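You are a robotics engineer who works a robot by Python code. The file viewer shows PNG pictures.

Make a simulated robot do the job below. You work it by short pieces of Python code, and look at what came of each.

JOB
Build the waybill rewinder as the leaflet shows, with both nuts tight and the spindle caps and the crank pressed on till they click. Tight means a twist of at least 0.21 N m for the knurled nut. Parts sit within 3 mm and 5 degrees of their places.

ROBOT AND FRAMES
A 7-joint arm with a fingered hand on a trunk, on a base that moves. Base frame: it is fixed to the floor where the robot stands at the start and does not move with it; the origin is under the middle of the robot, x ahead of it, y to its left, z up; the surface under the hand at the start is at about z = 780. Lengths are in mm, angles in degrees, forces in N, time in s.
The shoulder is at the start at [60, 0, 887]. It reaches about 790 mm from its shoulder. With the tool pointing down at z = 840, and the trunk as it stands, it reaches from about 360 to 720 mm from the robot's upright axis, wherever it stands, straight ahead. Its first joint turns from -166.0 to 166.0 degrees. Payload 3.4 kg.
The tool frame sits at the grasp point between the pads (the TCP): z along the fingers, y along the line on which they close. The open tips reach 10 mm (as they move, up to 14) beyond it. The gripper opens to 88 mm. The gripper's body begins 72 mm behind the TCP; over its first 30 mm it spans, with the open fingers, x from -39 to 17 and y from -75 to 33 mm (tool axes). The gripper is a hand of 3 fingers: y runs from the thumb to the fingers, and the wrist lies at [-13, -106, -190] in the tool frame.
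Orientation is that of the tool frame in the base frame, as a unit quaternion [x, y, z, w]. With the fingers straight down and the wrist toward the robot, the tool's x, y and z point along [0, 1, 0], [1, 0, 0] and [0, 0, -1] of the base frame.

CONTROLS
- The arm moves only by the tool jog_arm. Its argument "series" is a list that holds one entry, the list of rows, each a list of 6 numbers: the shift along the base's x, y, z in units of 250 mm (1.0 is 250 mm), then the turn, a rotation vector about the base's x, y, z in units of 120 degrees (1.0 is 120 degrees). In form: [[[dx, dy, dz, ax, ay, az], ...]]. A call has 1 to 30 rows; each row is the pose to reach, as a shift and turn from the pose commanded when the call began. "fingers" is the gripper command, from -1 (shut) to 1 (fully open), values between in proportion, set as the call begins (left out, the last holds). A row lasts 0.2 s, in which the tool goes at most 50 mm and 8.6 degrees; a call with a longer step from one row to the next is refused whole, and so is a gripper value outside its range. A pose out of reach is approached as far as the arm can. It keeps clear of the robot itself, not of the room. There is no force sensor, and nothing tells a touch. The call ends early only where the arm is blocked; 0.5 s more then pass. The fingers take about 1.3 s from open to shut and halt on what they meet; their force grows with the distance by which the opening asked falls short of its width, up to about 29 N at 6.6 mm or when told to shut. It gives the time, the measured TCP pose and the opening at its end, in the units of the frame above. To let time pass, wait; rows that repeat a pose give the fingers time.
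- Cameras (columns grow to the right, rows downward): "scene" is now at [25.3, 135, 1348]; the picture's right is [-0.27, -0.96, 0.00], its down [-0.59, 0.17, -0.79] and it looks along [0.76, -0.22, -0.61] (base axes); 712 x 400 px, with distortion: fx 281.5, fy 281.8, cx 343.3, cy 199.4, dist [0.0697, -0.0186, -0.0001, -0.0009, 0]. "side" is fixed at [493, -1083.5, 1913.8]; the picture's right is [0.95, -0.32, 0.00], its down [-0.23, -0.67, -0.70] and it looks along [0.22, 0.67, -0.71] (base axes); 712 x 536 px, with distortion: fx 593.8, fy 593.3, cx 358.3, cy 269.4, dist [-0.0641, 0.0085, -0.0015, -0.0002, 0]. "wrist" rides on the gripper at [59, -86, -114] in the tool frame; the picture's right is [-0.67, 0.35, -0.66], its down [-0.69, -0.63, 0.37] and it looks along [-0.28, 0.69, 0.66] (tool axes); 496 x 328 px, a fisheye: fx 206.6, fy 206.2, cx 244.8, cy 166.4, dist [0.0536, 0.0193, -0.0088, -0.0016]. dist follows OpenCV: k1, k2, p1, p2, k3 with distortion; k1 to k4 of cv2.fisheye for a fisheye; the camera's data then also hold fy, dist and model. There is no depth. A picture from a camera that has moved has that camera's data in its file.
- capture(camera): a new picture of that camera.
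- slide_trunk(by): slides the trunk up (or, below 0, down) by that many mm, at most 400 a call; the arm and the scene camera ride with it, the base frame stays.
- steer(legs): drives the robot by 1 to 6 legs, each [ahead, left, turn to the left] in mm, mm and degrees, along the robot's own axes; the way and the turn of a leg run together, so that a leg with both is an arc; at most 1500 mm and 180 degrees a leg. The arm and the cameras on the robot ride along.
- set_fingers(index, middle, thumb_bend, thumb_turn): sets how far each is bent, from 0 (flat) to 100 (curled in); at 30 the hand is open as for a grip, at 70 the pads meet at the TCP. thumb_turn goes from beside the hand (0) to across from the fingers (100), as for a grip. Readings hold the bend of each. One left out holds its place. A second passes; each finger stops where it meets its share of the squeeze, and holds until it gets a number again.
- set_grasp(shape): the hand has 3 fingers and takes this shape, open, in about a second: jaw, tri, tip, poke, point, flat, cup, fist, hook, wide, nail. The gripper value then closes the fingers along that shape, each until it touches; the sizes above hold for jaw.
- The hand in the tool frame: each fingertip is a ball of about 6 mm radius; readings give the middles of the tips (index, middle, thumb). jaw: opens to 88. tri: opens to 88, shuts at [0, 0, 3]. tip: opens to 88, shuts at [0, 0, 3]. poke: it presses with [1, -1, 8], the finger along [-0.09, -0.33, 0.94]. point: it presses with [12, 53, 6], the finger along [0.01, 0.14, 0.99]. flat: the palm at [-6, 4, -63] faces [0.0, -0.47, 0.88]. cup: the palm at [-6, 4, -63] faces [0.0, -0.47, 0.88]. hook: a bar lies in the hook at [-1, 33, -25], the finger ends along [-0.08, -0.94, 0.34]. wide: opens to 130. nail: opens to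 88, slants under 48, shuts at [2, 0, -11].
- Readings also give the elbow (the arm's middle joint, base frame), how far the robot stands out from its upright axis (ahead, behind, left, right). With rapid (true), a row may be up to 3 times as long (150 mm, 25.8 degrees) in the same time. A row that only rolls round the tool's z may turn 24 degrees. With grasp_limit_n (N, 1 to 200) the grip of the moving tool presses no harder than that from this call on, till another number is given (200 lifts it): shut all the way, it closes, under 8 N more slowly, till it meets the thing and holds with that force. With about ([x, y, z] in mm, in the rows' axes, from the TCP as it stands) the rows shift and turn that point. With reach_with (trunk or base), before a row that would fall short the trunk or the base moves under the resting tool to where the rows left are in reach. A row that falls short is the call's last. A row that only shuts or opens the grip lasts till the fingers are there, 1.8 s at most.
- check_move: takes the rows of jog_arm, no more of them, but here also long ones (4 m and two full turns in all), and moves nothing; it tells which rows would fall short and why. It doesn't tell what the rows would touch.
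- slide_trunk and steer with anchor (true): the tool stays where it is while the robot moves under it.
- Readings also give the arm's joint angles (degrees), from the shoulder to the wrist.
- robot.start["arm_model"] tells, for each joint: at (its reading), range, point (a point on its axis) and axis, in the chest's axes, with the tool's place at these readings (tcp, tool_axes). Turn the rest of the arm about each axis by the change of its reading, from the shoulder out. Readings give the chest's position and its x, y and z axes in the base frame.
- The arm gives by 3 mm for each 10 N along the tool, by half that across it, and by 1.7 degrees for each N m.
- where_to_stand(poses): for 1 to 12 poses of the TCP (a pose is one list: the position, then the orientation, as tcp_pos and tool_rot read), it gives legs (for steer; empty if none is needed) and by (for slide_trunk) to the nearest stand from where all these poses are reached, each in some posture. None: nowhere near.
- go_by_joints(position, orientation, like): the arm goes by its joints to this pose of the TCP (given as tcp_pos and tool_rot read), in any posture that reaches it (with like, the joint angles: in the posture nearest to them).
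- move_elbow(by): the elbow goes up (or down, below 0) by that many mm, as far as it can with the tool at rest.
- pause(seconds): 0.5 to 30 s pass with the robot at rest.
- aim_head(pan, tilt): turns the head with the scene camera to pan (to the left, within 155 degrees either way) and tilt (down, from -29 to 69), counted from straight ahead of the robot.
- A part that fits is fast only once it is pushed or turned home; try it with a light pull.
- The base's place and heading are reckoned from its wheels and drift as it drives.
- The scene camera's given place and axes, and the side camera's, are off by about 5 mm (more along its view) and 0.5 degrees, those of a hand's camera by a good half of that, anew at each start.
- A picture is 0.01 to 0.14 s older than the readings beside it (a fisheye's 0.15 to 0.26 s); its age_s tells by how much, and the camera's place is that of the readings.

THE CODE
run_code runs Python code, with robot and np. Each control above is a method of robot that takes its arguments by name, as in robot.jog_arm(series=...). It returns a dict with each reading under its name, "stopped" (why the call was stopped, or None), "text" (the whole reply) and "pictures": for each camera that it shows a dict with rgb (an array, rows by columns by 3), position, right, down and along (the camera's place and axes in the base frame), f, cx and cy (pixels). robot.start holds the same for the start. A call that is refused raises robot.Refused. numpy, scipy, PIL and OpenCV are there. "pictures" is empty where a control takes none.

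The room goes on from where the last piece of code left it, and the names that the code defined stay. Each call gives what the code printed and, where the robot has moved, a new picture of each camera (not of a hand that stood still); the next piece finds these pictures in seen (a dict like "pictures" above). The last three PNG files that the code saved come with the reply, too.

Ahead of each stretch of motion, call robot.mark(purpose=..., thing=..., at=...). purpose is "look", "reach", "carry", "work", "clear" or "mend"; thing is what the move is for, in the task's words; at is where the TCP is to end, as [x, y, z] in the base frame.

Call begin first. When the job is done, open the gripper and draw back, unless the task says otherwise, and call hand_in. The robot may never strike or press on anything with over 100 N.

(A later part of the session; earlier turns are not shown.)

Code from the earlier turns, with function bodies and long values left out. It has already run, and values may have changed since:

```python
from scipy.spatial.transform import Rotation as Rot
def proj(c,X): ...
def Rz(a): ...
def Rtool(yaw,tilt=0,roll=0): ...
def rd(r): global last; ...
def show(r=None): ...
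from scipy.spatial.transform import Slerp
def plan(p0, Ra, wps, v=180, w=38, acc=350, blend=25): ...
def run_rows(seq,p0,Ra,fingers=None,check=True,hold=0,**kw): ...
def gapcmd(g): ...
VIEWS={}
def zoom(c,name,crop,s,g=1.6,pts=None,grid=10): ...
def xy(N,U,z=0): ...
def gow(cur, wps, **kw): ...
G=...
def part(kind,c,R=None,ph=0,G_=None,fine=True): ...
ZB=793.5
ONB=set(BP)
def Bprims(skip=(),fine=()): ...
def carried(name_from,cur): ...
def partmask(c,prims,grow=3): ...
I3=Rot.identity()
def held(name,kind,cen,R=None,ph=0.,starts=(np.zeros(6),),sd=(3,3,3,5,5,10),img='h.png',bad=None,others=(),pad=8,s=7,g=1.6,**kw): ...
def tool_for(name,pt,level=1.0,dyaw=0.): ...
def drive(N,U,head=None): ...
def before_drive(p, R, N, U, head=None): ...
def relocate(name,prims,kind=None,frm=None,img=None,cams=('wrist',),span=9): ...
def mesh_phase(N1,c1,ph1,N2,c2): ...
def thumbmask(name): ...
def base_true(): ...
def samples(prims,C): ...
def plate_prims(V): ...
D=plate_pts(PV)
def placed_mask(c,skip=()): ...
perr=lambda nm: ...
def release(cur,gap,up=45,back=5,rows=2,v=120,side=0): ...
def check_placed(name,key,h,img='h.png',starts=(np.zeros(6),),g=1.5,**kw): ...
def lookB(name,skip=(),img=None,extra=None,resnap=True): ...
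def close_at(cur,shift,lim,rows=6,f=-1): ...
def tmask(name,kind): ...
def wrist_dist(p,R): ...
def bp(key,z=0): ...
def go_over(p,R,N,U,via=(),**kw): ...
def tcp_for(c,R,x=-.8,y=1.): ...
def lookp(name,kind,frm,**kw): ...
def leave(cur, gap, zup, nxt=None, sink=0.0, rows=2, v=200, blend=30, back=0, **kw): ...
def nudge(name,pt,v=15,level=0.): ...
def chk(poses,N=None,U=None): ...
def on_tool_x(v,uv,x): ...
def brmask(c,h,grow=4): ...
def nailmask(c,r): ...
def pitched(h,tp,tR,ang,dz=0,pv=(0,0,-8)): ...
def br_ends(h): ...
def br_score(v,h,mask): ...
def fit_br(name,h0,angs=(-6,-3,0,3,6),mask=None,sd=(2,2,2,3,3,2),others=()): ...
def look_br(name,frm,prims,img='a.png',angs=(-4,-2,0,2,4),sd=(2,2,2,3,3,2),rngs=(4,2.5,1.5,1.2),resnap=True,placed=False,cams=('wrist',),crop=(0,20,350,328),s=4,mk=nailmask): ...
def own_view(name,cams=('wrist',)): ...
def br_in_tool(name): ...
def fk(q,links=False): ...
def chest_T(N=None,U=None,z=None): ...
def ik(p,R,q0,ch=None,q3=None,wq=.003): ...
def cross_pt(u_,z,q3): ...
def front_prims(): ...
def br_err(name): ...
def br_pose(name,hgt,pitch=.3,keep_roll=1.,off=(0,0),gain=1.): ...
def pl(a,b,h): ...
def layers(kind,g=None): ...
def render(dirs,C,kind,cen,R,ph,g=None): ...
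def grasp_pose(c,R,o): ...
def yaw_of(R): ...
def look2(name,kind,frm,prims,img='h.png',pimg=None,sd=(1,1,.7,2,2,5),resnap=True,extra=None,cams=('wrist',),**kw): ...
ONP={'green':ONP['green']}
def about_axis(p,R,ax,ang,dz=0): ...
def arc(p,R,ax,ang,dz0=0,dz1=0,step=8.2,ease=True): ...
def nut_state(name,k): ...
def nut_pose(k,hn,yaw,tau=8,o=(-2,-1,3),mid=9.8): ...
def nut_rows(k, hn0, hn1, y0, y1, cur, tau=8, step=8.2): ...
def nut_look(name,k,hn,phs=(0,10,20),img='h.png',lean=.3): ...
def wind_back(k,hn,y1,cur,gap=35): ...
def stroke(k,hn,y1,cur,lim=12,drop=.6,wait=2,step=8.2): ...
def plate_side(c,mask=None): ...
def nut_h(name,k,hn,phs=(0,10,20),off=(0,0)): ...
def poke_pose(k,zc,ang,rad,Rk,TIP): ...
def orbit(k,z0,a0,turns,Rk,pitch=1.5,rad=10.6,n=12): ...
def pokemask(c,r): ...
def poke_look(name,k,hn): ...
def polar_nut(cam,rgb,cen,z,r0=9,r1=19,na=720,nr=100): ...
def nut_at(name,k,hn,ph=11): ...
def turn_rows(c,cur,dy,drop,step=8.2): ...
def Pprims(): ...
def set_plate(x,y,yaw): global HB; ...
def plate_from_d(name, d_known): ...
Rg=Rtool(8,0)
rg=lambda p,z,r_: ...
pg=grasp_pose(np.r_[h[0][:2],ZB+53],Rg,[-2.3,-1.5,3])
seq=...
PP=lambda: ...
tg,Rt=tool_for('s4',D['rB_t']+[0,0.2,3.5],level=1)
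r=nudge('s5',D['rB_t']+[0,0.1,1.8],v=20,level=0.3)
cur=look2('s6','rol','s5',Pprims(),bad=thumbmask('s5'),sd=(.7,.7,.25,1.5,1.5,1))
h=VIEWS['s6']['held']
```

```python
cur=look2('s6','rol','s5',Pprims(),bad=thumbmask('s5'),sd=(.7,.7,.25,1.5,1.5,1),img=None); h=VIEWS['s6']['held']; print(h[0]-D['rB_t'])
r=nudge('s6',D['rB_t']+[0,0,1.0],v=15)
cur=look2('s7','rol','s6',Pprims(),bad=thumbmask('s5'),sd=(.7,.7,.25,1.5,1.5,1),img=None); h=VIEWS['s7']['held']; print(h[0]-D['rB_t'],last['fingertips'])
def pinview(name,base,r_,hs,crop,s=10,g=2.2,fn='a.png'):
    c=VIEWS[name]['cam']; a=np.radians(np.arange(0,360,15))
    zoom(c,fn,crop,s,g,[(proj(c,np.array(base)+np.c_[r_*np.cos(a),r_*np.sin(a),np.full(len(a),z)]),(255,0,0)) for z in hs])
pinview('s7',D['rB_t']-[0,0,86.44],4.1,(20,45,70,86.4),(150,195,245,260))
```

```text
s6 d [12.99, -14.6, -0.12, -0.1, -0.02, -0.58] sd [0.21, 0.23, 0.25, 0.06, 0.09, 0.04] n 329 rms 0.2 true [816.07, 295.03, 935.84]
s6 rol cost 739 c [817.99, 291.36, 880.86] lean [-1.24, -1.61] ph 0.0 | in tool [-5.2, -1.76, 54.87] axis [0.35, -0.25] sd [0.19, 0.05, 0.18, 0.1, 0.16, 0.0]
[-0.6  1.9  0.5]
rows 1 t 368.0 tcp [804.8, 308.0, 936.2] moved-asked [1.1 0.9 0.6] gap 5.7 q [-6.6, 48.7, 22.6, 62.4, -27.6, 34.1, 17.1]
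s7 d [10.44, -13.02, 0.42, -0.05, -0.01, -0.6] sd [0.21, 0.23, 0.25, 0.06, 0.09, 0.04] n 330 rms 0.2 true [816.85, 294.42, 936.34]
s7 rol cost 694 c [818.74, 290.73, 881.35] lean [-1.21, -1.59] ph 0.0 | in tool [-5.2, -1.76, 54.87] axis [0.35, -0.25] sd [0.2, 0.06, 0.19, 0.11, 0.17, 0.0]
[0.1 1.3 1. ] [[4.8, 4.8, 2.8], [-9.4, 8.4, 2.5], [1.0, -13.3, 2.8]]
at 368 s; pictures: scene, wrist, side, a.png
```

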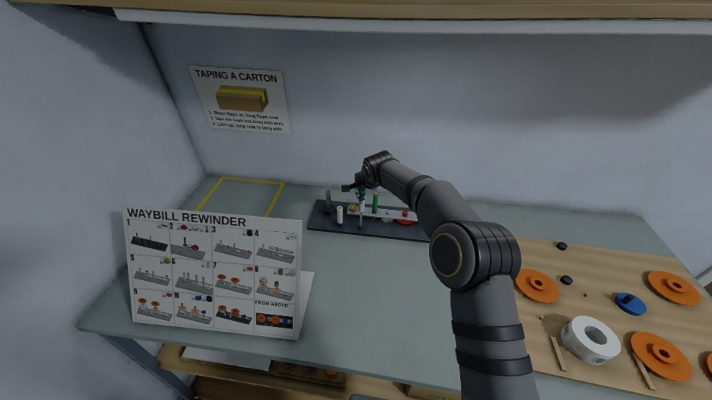

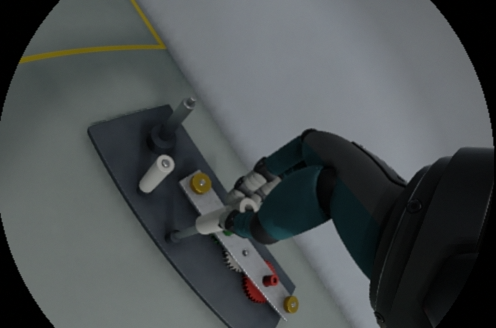

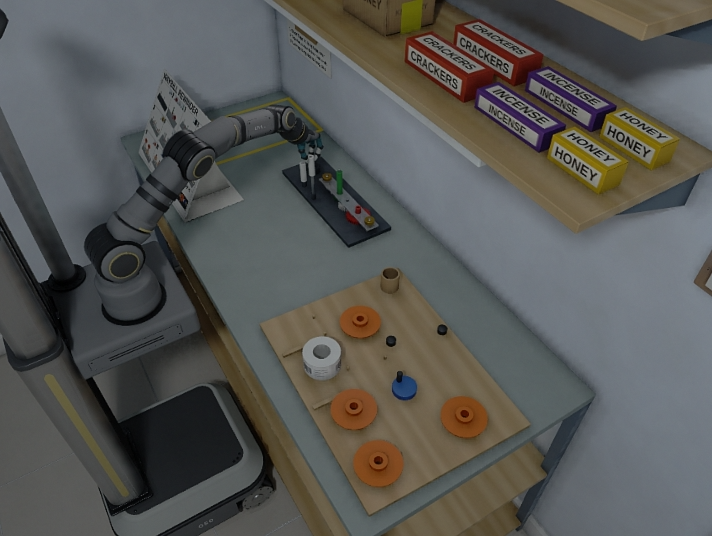

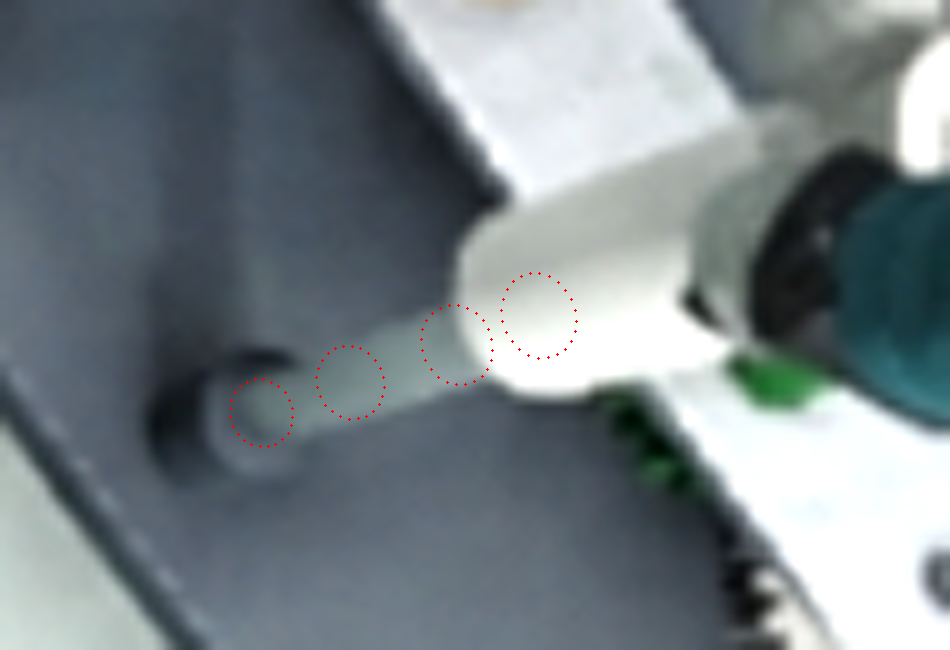

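```python
r=nudge('s7',D['rB_t']+[0,-0.2,0.8],v=15)
cur=look2('s8','rol','s7',Pprims(),bad=thumbmask('s5'),sd=(.7,.7,.25,1.5,1.5,1),img=None); h=VIEWS['s8']['held']; e=h[0]-D['rB_t']; print(e,last['fingertips'])
if np.hypot(e[0],e[1]+.2)<.75:
    t2=cur[0]+[-e[0]*.5,(-.3-e[1])*.5,-e[2]-5]
    r=gow(cur,[(t2,None)],v=12,hold=1)
    cur=look2('s9','rol','s8',Pprims(),bad=thumbmask('s5'),sd=(.7,.7,.4,1.5,1.5,1)); h=VIEWS['s9']['held']; print(h[0]-D['rB_t'],cur[0]-t2)
```

```text
rows 1 t 368.7 tcp [804.7, 305.8, 936.7] moved-asked [ 0.  -0.7  0.7] gap 8.1 q [-6.2, 48.3, 22.7, 63.1, -27.5, 33.8, 17.0]
s8 d [12.51, -12.71, -1.27, -0.01, 0.02, -0.59] sd [0.21, 0.22, 0.26, 0.06, 0.09, 0.04] n 334 rms 0.2 true [816.84, 292.62, 936.27]
s8 rol cost 653 c [818.06, 289.09, 881.41] lean [-0.06, -1.89] ph 0.0 | in tool [-4.7, -2.22, 54.74] axis [-0.51, 0.55] sd [0.18, 0.06, 0.18, 0.11, 0.17, 0.0]
[-0.5 -0.4  1. ] [[4.8, 4.8, 2.8], [-9.4, 8.4, 2.5], [0.0, -11.9, 1.9]]
rows 3 t 369.5 tcp [803.5, 305.8, 928.1] moved-asked [-1.5 -0.  -2.6] gap 8.2 q [-6.4, 48.8, 22.3, 63.3, -27.7, 33.1, 17.2]
s9 d [12.25, -13.77, 1.66, -0.07, -0.04, -0.6] sd [0.2, 0.23, 0.24, 0.06, 0.09, 0.04] n 332 rms 0.19 true [817.12, 291.51, 931.44]
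s9 rol cost 677 c [818.15, 288.85, 876.71] lean [0.42, -2.85] ph 0.0 | in tool [-3.84, -2.02, 54.63] axis [-1.61, 0.56] sd [0.24, 0.06, 0.24, 0.09, 0.15, 0.0]
[-0.5 -0.6 -3.7] [ 0.  -1.1  1.2]
at 370 s; pictures: scene, wrist, side, h.png
```

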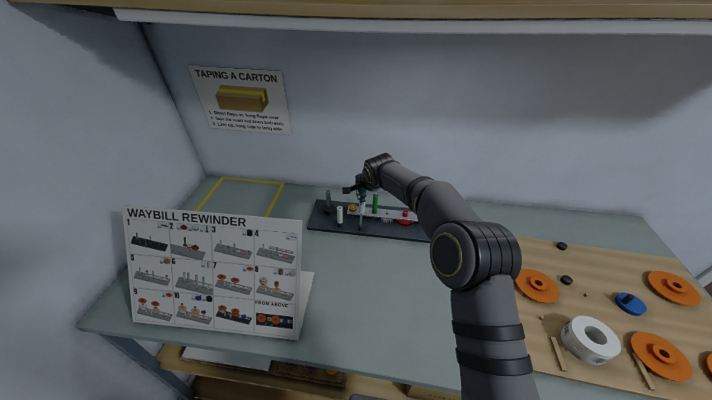

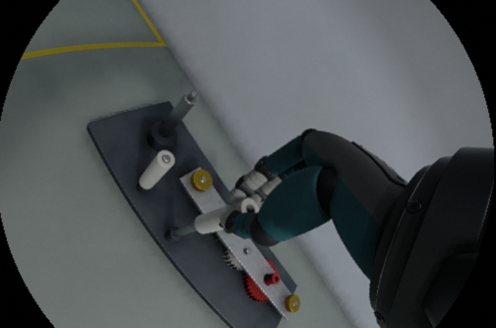

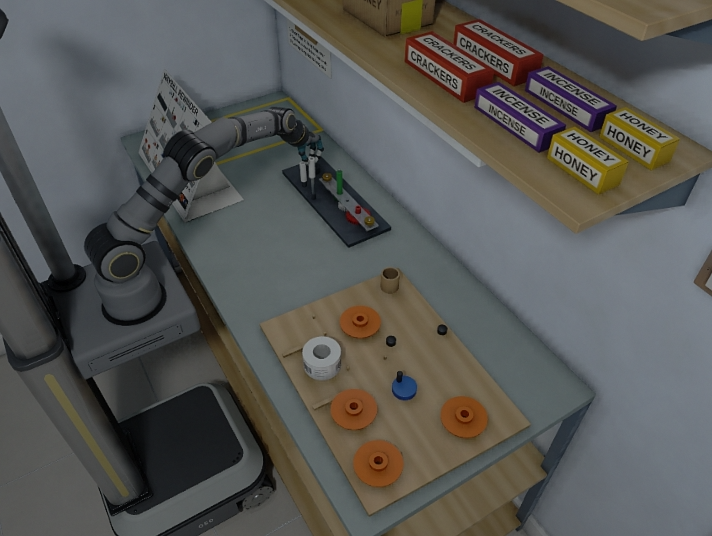

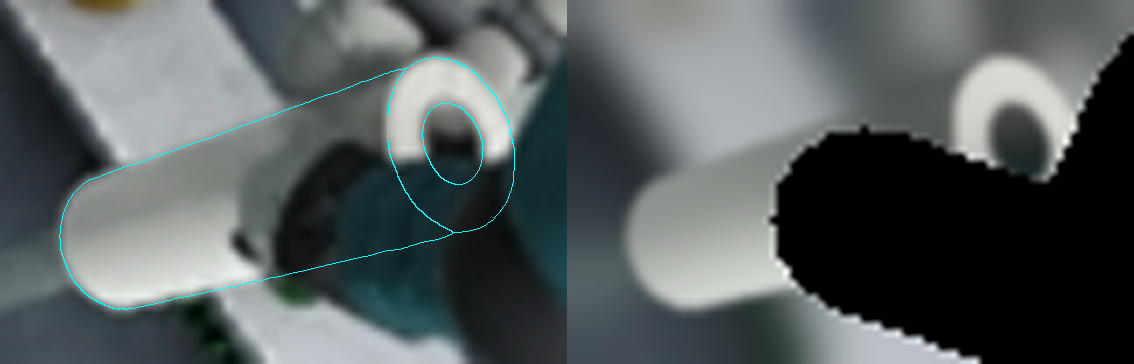

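```python
t1,Rt=tool_for('s9',D['rB_t']+[0,-0.1,-9],level=1); tg=t1+[0,0,-66.5+9-0.5]
r=gow(cur,[(t1,Rt,25),(tg+[0,0,8],None,80),(tg,None,30)],hold=1,blend=2)
cur=look2('s10','rol','s9',Pprims(),bad=thumbmask('s5'),sd=(1,1,.6,2,2,1)); h=VIEWS['s10']['held']; print(h[0]-D['rB_t']+[0,0,86.44],cur[0]-tg)
```

```text
rows 7 t 371.3 tcp [805.3, 309.3, 867.7] moved-asked [1.7 0.3 3.1] gap 8.3 q [-10.9, 54.8, 16.7, 63.1, -31.3, 28.1, 21.4]
s10 d [12.69, -15.06, 1.06, -0.0, 0.01, -0.62] sd [0.1, 0.17, 0.18, 0.05, 0.08, 0.04] n 319 rms 0.14 true [817.36, 294.49, 869.49]
s10 rol cost 397 c [818.06, 288.95, 815.37] lean [0.63, 0.24] ph 0.0 | in tool [-3.47, -2.76, 54.23] axis [-1.87, 1.27] sd [0.24, 0.08, 0.25, 0.12, 0.17, 0.0]
[-0.5 -0.5 21.4] [ 0.2 -0.3  1.6]
at 371 s; pictures: scene, wrist, side, h.png
```

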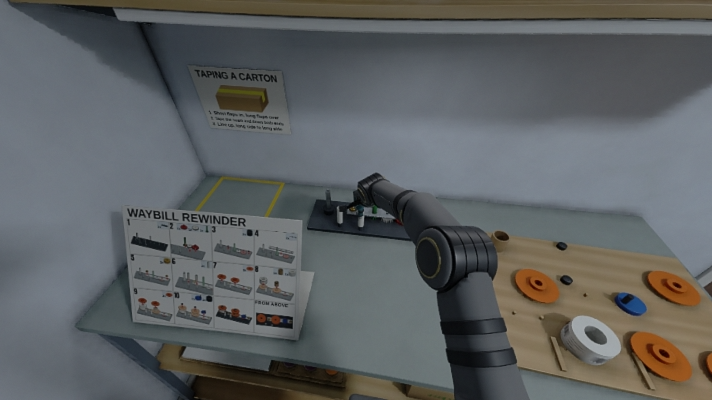

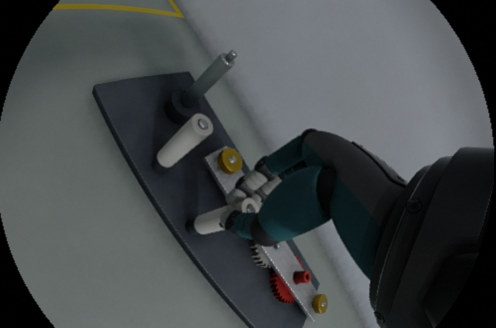

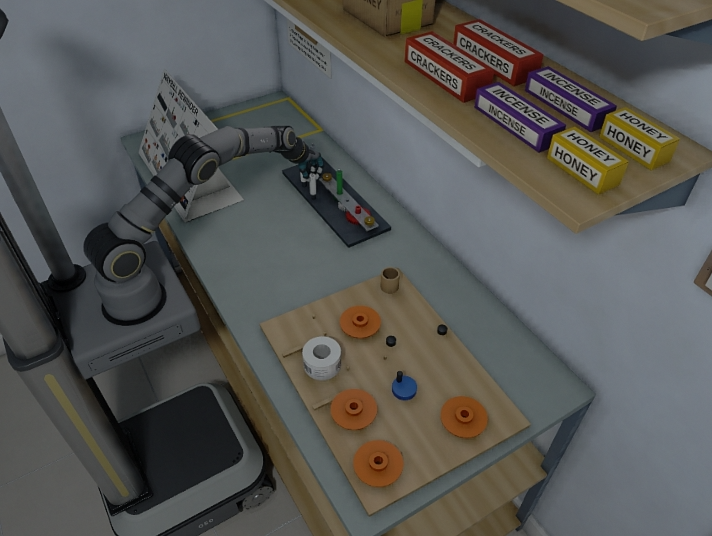

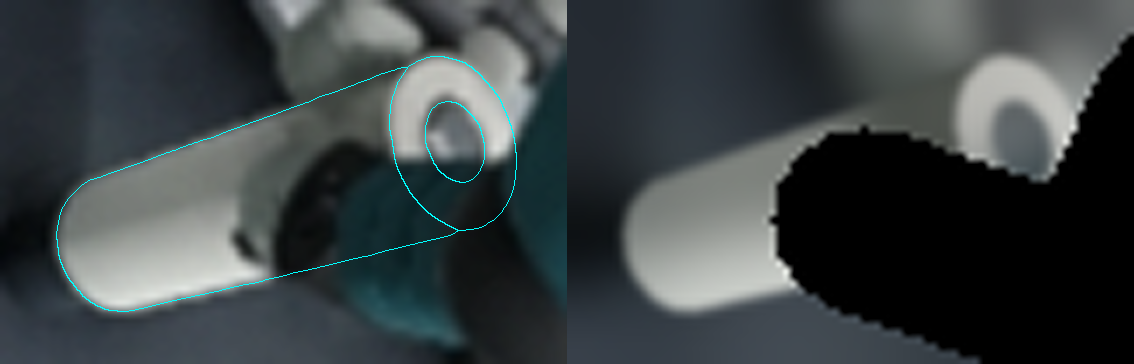

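```python
def shoulder_pos():
    b,hd=base_true(); return np.r_[b[:2],0]+Rz(hd).apply([60,0,0])
def polar(p0,Ra,p1,Rb,n=3,z=None,sh=None):
    sh=shoulder_pos() if sh is None else sh; a,b=np.array(p0)-sh,np.array(p1)-sh
    t0,t1=np.arctan2(a[1],a[0]),np.arctan2(b[1],b[0]); r0,r1=np.hypot(*a[:2]),np.hypot(*b[:2]); sl=Slerp([0,1],Rot.concatenate([Ra,Rb])); out=[]
    for i in range(1,n+1):
        x=i/(n+1); t=t0+(t1-t0)*x; r_=r0+(r1-r0)*x
        out.append((np.r_[sh[:2]+r_*np.array([np.cos(t),np.sin(t)]),p0[2]+(p1[2]-p0[2])*x if z is None else z],sl(x)))
    return out
def best_yaw(p,N=None,U=None):
    sh=shoulder_pos() if N is None else xy(N+60,U); d=np.array(p)-sh; return np.degrees(np.arctan2(d[1],d[0]))-5.5
def wd(p,R,N,U,zc): return np.linalg.norm(p+R.apply([-13,-106,-190])-xy(N+60,U,zc))
for k,U,zc in (('fl3',-114,1040),('fl1',-30,1040),('fl2',-30,1040),('fl2',-30,1100),('core',-30,1100),('roll',90,1100),('fl4',-310,1100),('fl4',-340,1100)):
    c=bp(k,19.6); y=best_yaw(c,212,U); R=Rtool(y,1.5); p=grasp_pose(c,R,[-2,-1,2.6]); print(k,U,'yaw',round(y,1),round(wd(p,R,212,U,zc),1),round(wd(p+[0,0,60],R,212,U,zc),1))
for k,U,zc in (('lo',-30,1040),('lo',-30,1100),('sup',90,1100),('sup',110,1100)):
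    c=D[k+'_t']+[0,0,19.6+15]; y=best_yaw(c,212,U); R=Rtool(y,1.5); p=grasp_pose(c,R,[-2,-1,2.6]); print(k,U,'yaw',round(y,1),round(wd(p,R,212,U,zc),1),round(wd(p-[0,0,95],R,212,U,zc),1))
print(last.keys()); print(last.get('elbow'))
```

```text
fl3 -114 yaw -56.9 561.2 560.4
fl1 -30 yaw -30.7 468.1 467.2
fl2 -30 yaw -53.1 529.0 528.2
fl2 -30 yaw -53.1 536.6 529.0
core -30 yaw -18.9 550.1 542.7
roll 90 yaw -51.8 518.0 510.1
fl4 -310 yaw -32.1 551.8 544.4
fl4 -340 yaw -30.0 533.5 525.9
lo -30 yaw 15.3 561.3 555.1
lo -30 yaw 15.3 555.5 559.5
sup 90 yaw 18.7 560.7 564.7
sup 110 yaw 17.0 557.0 561.0
dict_keys(['stopped', 'text', 't', 'tcp_pos', 'tool_rot', 'finger_gap', 'shape', 'bend', 'fingertips', 'joint angles', 'elbow', "joints allow a turn about the tool's z of", 'trunk travel left (down, up)', 'robot x, y, heading', 'stands out', 'chest position', 'chest axes', 'head pan, tilt', 'pictures'])
[492.5, 58.8, 1163.3]
at 371 s; pictures: none, as the robot has not moved
```

```python
ONP['rol2']=(D['rB_t']-[0,0,66.5],I3,0.)
k='fl3'; Rg=Rtool(-55,1.5); pg=grasp_pose(bp(k,19.6),Rg,[-2,-1,2.6]); hov=pg+[0,0,50]
robot.mark(purpose='clear',thing='second roller',at=[float(x) for x in cur[0]+[0,0,42]])
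c1=(cur[0]+[0,0,0.5],cur[1]); up=cur[0]+[0,0,46]
r=run_rows([c1]*2,*cur,fingers=gapcmd(40)) if False else None
seq=[c1]*2+plan(c1[0],c1[1],[(cur[0]+[0,0,24],None,120),(up,None)]+polar(up,cur[1],hov+[0,0,30],Rg,4)+[(hov,Rg)],v=250,w=40,blend=40)
robot.mark(purpose='reach',thing='flange for the take-up spindle',at=[float(x) for x in pg])
r=run_rows(seq,*cur,fingers=gapcmd(52),hold=1); show(r)
cur=relocate('f1',Bprims(),img='g.png')
h=held('f1','fl',bp(k),I3,0,sd=(2,2,.2,.1,.1,1),bad=tmask('f1','fl')); print(h[0]-bp(k),cur[0]-pg)
```

```text
t 379.1 tcp [697.7, -559.7, 862.8] rot [0.952, 0.306, 0.006, 0.009] gap 50.9 bend [47.0, 47.0, 48.0, 100.0] 
  q [68.6, 63.2, 7.1, 47.8, -12.4, 31.3, 9.0] base [219.8, -57.2, 13.6] chest [224.3, -60.6, 1041.2] stopped None
f1 d [-0.07, -11.09, 1.3, -0.35, 0.12, -1.11] sd [0.09, 0.1, 0.2, 0.08, 0.05, 0.03] n 396 rms 0.3 true [698.08, -570.08, 863.39]
  drift [-3.42, 2.77, 0.25, -0.4, 0.12, -0.49]
  base [ 213.7 -111.7] 12.62
f1 fl cost 1244 c [708.81, -574.69, 793.78] lean [-0.07, 0.1] ph 0.0 | in tool [6.17, 8.08, 69.85] axis [0.06, 1.35] sd [0.07, 0.08, 0.1, 0.08, 0.08, 0.0]
[-0.   0.6  0.6] [-13.    4.8  48. ]
at 379 s; pictures: scene, wrist, side, g.png, h.png
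```

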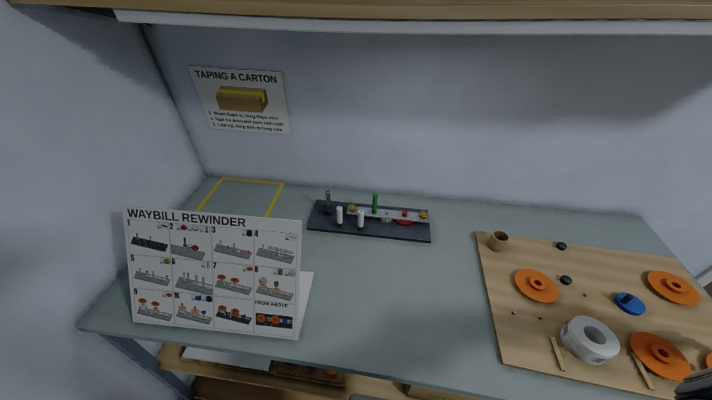

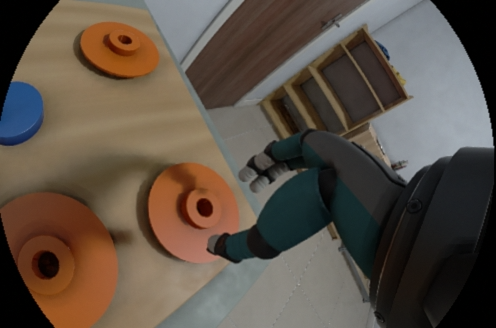

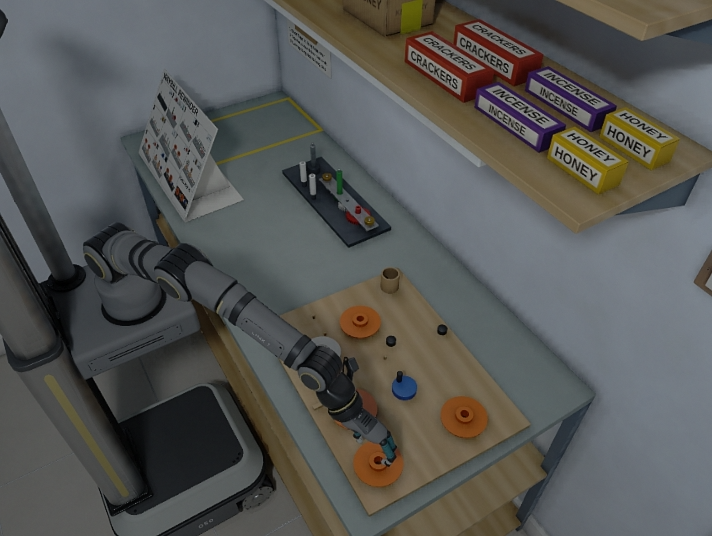

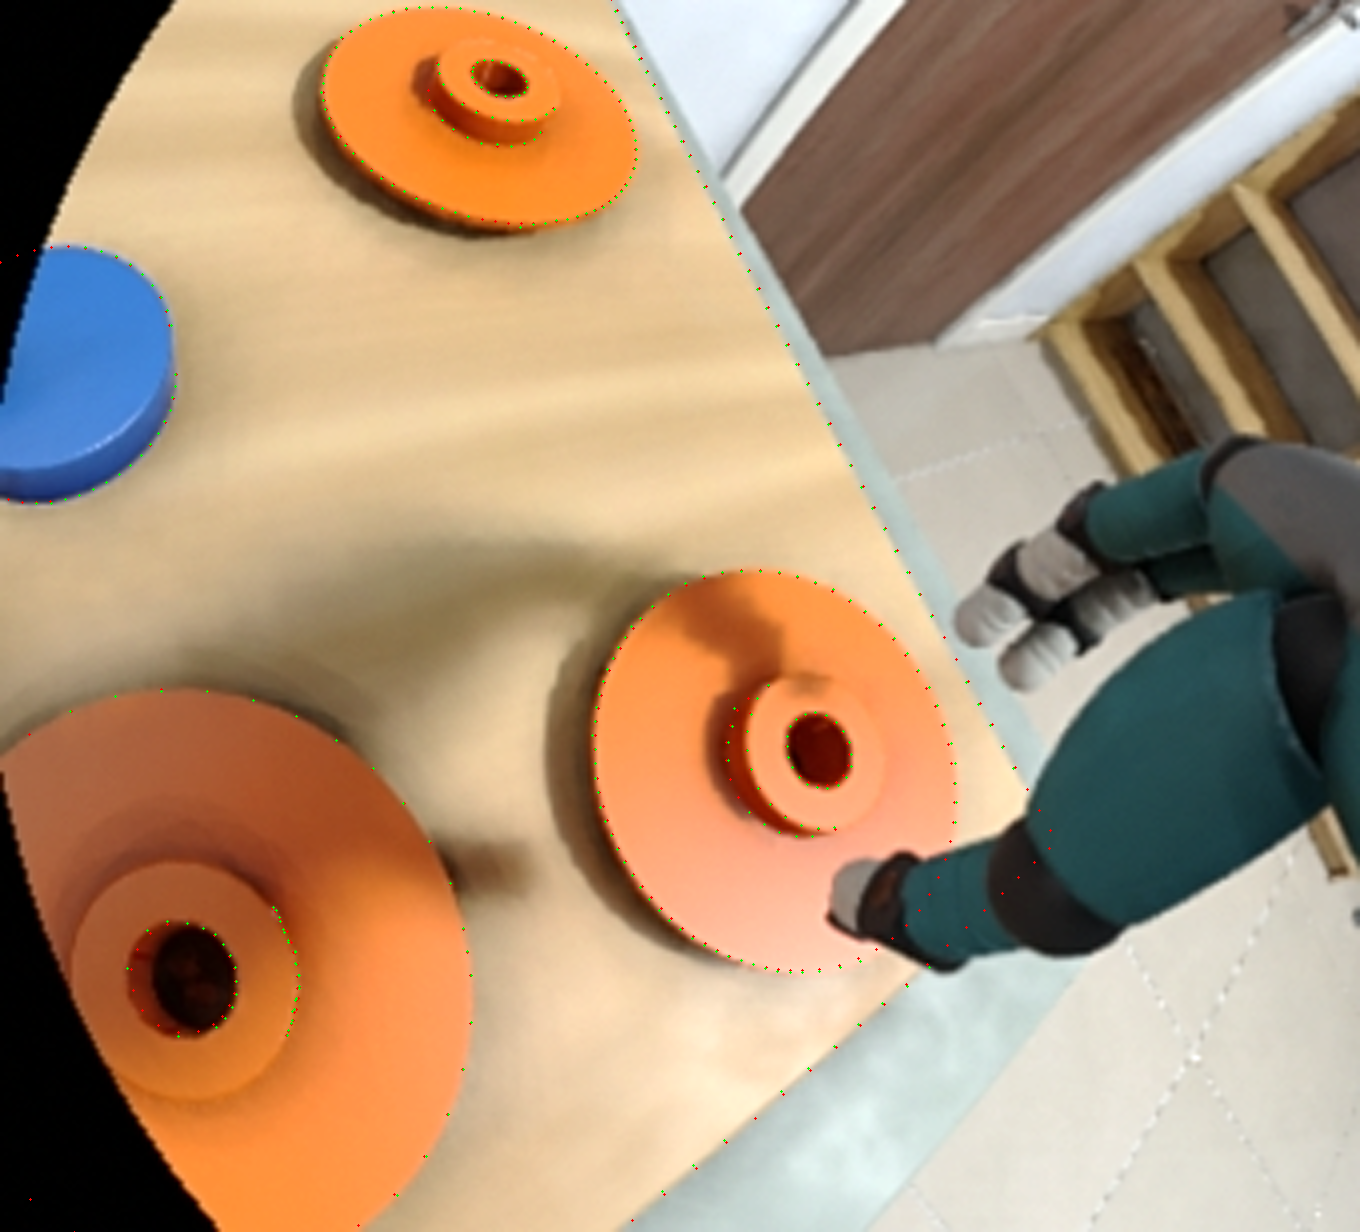

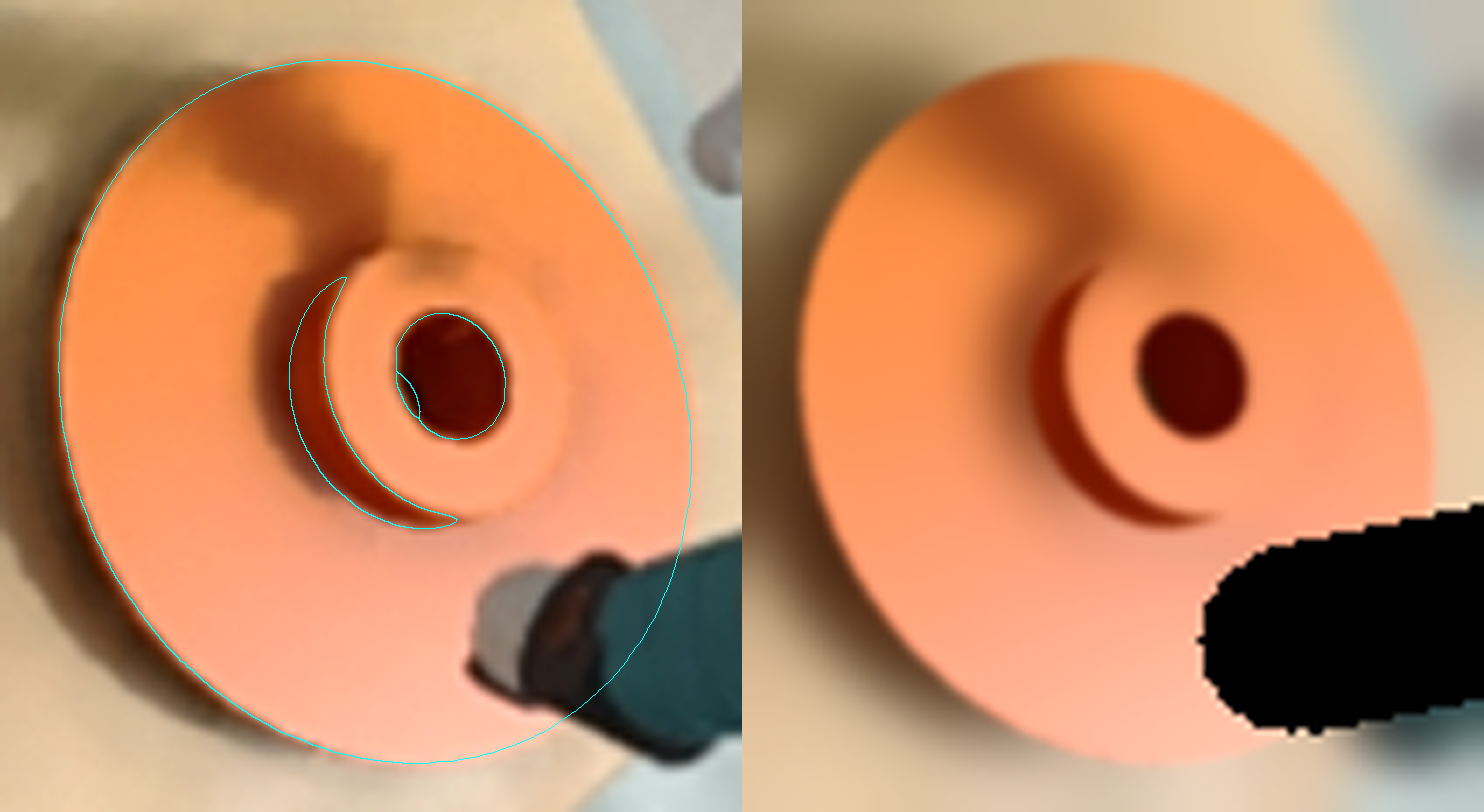

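```python
G['fl_R']=50.0
h=held('f1','fl',bp(k),I3,0,sd=(2,2,1,.3,.3,1),bad=tmask('f1','fl'),img=None)
pg=grasp_pose(np.r_[h[0][:2],ZB+19.6],Rg,[-2,-1,2.6]); print(wrist_dist(pg,Rg))
r=gow(cur,[(pg+[0,0,24],Rg),(pg+[0,0,8],Rg,60)],v=110,blend=8,hold=1)
cur=lookB('f2')
h=held('f2','fl',bp(k),I3,0,sd=(2,2,1,.3,.3,1),bad=tmask('f2','fl')); print(h[0]-bp(k),cur[0]-pg,last['fingertips'])
```

```text
f1 fl cost 1217 c [708.77, -574.75, 794.23] lean [-0.09, 0.4] ph 0.0 | in tool [6.1, 8.11, 69.4] axis [0.2, 1.09] sd [0.1, 0.09, 0.11, 0.11, 0.12, 0.0]
562.1579081032639
rows 4 t 380.4 tcp [712.3, -563.7, 823.2] moved-asked [1.7 0.3 0.4] gap 50.9 q [67.2, 73.1, 7.0, 37.1, -12.3, 32.0, 8.4]
f2 d [0.61, -11.58, 1.97, -0.08, 0.01, -1.02] sd [0.07, 0.06, 0.15, 0.07, 0.05, 0.03] n 312 rms 0.26 true [712.11, -575.77, 823.79]
f2 fl cost 2363 c [708.78, -574.56, 793.99] lean [0.21, -0.22] ph 0.0 | in tool [-2.19, -3.61, 29.71] axis [0.34, 1.63] sd [0.05, 0.06, 0.08, 0.16, 0.13, 0.0]
[-0.1  0.7  0.9] [ 1.2 -1.4  8.4] [[4.0, 32.3, 3.0], [-9.0, 31.7, 2.7], [-0.2, -33.2, 2.2]]
at 380 s; pictures: scene, wrist, side, h.png
```

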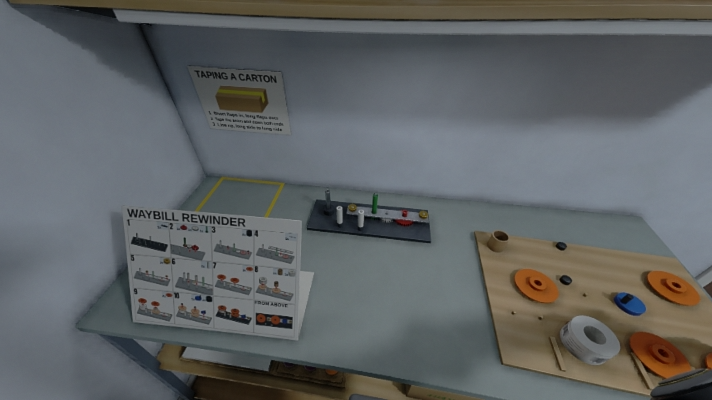

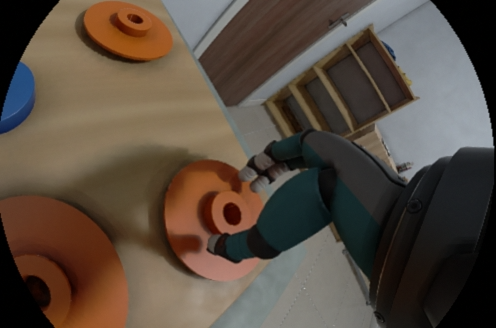

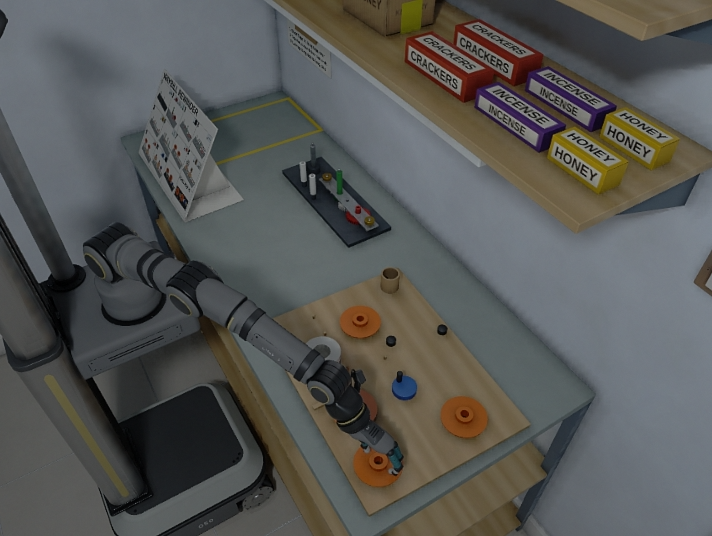

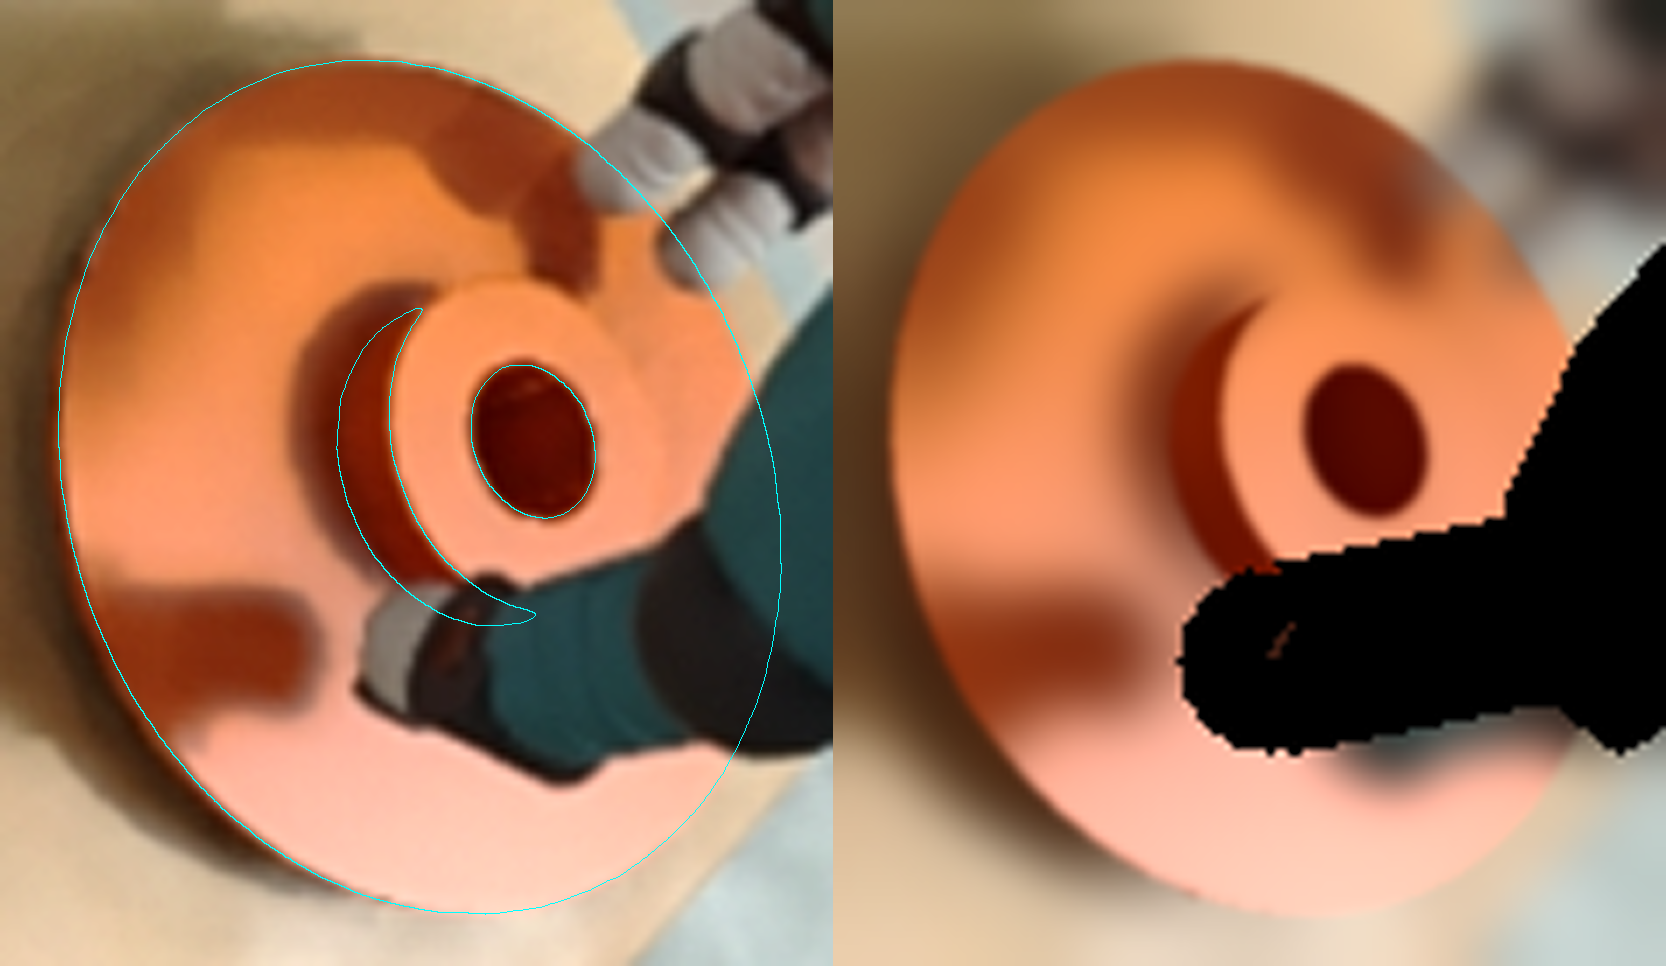

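```python
pg=grasp_pose(np.r_[h[0][:2],ZB+0.4+19.6],Rg,[-2,-1,2.6])
r=gow(cur,[(pg,Rg)],v=35,hold=0)
r=close_at(cur,[0,0,0],14,rows=2)
cur=lookB('f3',skip=(k,),extra=partmask(VIEWS['f2']['cam'],part('fl',bp(k)),12))
h=held('f3','fl',bp(k),I3,0,sd=(2,2,1,2,2,1),bad=tmask('f3','fl'),s=5); print(h[0]-bp(k),cur[0]-pg,last['fingertips'])
```

```text
rows 2 t 381.0 tcp [710.3, -563.4, 815.7] moved-asked [-0.8 -1.3  0.5] gap 50.9 q [66.9, 72.4, 6.0, 39.8, -12.8, 29.7, 9.4]
t 382.0 gap 33.4 tips [[5.3, 21.4, 3.0], [-8.4, 20.9, 2.4], [1.0, -24.9, 1.0]] None
f3 d [-0.05, -11.01, 1.84, -0.21, 0.32, -1.01] sd [0.1, 0.06, 0.21, 0.08, 0.06, 0.03] n 225 rms 0.22 true [710.73, -573.85, 817.03]
f3 fl cost 2367 c [708.31, -575.25, 795.32] lean [0.42, 2.59] ph 0.0 | in tool [-2.59, -0.86, 21.71] axis [1.33, -0.24] sd [0.05, 0.07, 0.09, 0.15, 0.15, 0.0]
[-0.5  0.   2.2] [-0.2  0.3  1.3] [[5.3, 21.4, 3.0], [-8.4, 20.9, 2.4], [1.0, -24.9, 1.0]]
at 382 s; pictures: scene, wrist, side, h.png
```

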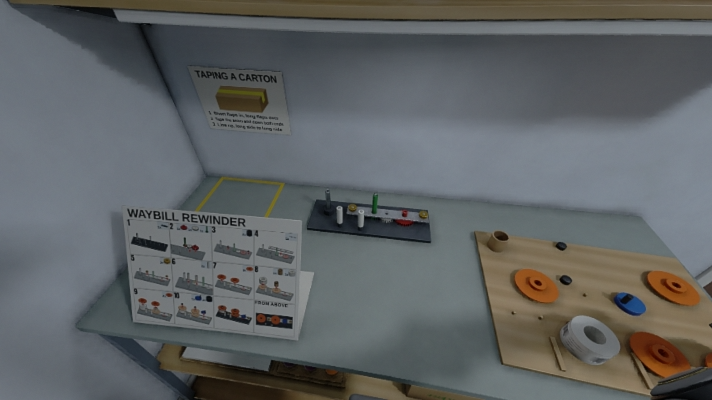

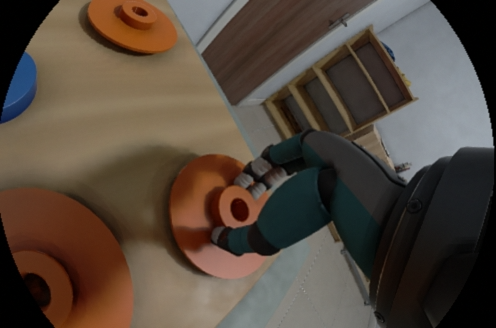

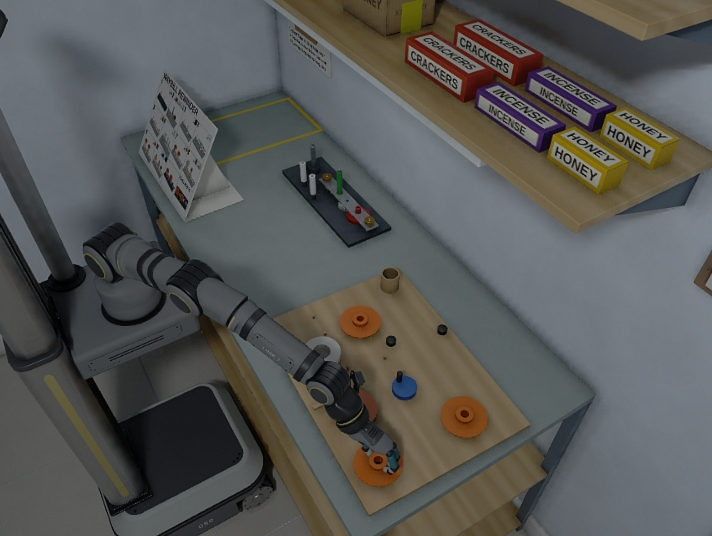

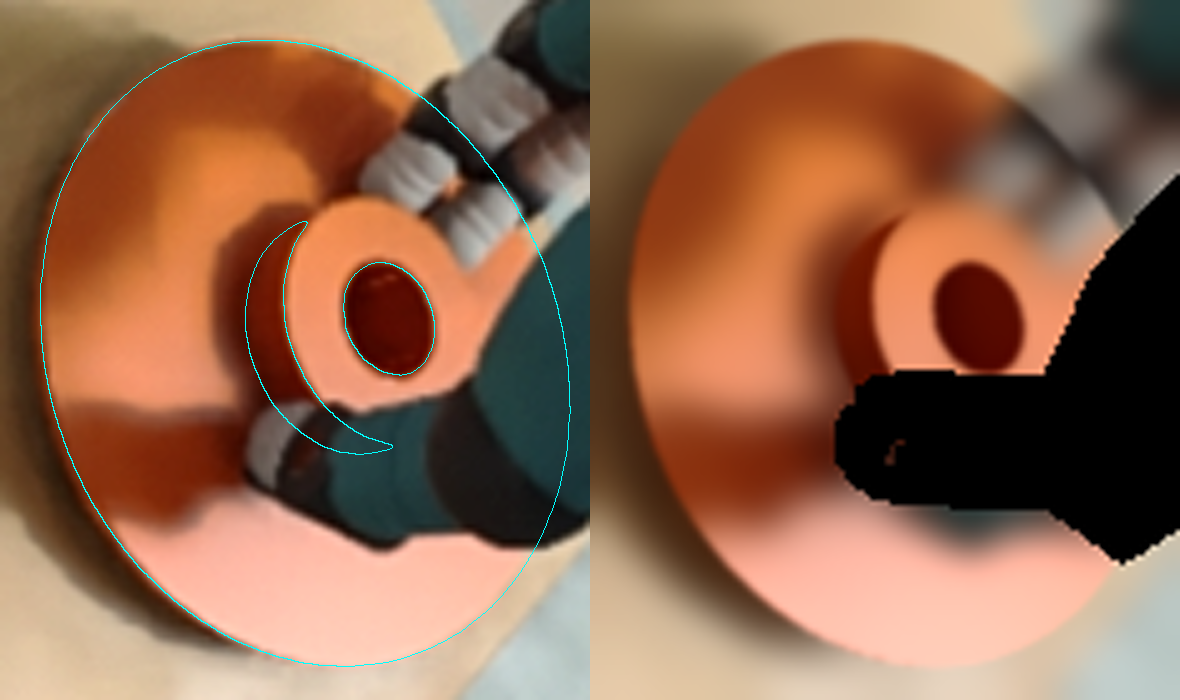

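```python
ONB.discard(k); U_=-15
y=best_yaw(D['lo_t'],213,U_)+1
tg,Rt=tool_for('f3',D['lo_t']+[0,0,16],level=0.0,dyaw=y-yaw_of(cur[1]))
# level by the in-hand lean only half: it may settle once lifted
Rt=Rtool(y,0.7,0); o_=VIEWS['f3']['inhand'][0]; tg=D['lo_t']+[0,0,16]-Rt.apply(o_); print(wd(tg,Rt,212,U_,1040),y)
robot.mark(purpose='carry',thing='flange for the take-up spindle',at=[float(x) for x in tg-[0,0,95]])
pb,Rb=before_drive(tg,Rt,215,U_); up=cur[0]+[0,0,75]
r=gow(cur,[(cur[0]+[0,0,22],None,70),(up,None)]+polar(up+[0,0,10],cur[1],pb,Rb,4)+[(pb,Rb)],v=250,w=36,blend=40)
r=drive(215,U_); show(r)
cur=relocate('f4',PP(),'fl','f3',img='g.png')
h=held('f4','fl',*carried('f3',cur),sd=(1,1,1,2,2,1),bad=tmask('f4','fl'),s=5); print(h[0]-D['lo_t'],last['fingertips'])
```

```text
561.9851244447033 14.982429790912253
rows 23 t 387.7 tcp [914.5, 184.9, 934.6] moved-asked [ 1.1  0.5 -1.5] gap 28.3 q [-1.0, 65.6, 16.6, 30.2, -20.5, 48.0, 9.2]
drove [1.1, 95.9] 0.0 -> nu [214.8 -13.6] 12.77 t 389.0 None
t 389.0 tcp [890.7, 278.9, 935.8] rot [0.6, 0.8, 0.005, 0.002] gap 29.1 bend [59.0, 58.0, 57.0, 100.0] 
  q [-0.8, 65.1, 16.6, 31.2, -20.5, 47.6, 9.3] base [201.6, 39.3, 13.8] chest [202.1, 35.3, 1039.5] stopped None
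f4 d [14.85, -17.04, -0.71, -0.1, 0.02, -0.55] sd [0.14, 0.13, 0.16, 0.05, 0.06, 0.03] n 388 rms 0.25 true [904.49, 261.89, 934.95]
  drift [0.15, -2.76, -2.54, -0.15, 0.02, 0.46]
  base [214.9 -22.1] 13.23
f4 fl cost 2186 c [903.97, 257.88, 913.06] lean [-0.24, -0.43] ph 0.0 | in tool [-3.78, -1.78, 21.86] axis [-0.22, 0.17] sd [0.06, 0.05, 0.07, 0.14, 0.11, 0.0]
[ 9.7 -8.5 13.6] [[5.2, 18.4, 2.7], [-10.0, 18.7, 3.3], [-0.8, -22.1, 1.8]]
at 389 s; pictures: scene, wrist, side, g.png, h.png
```

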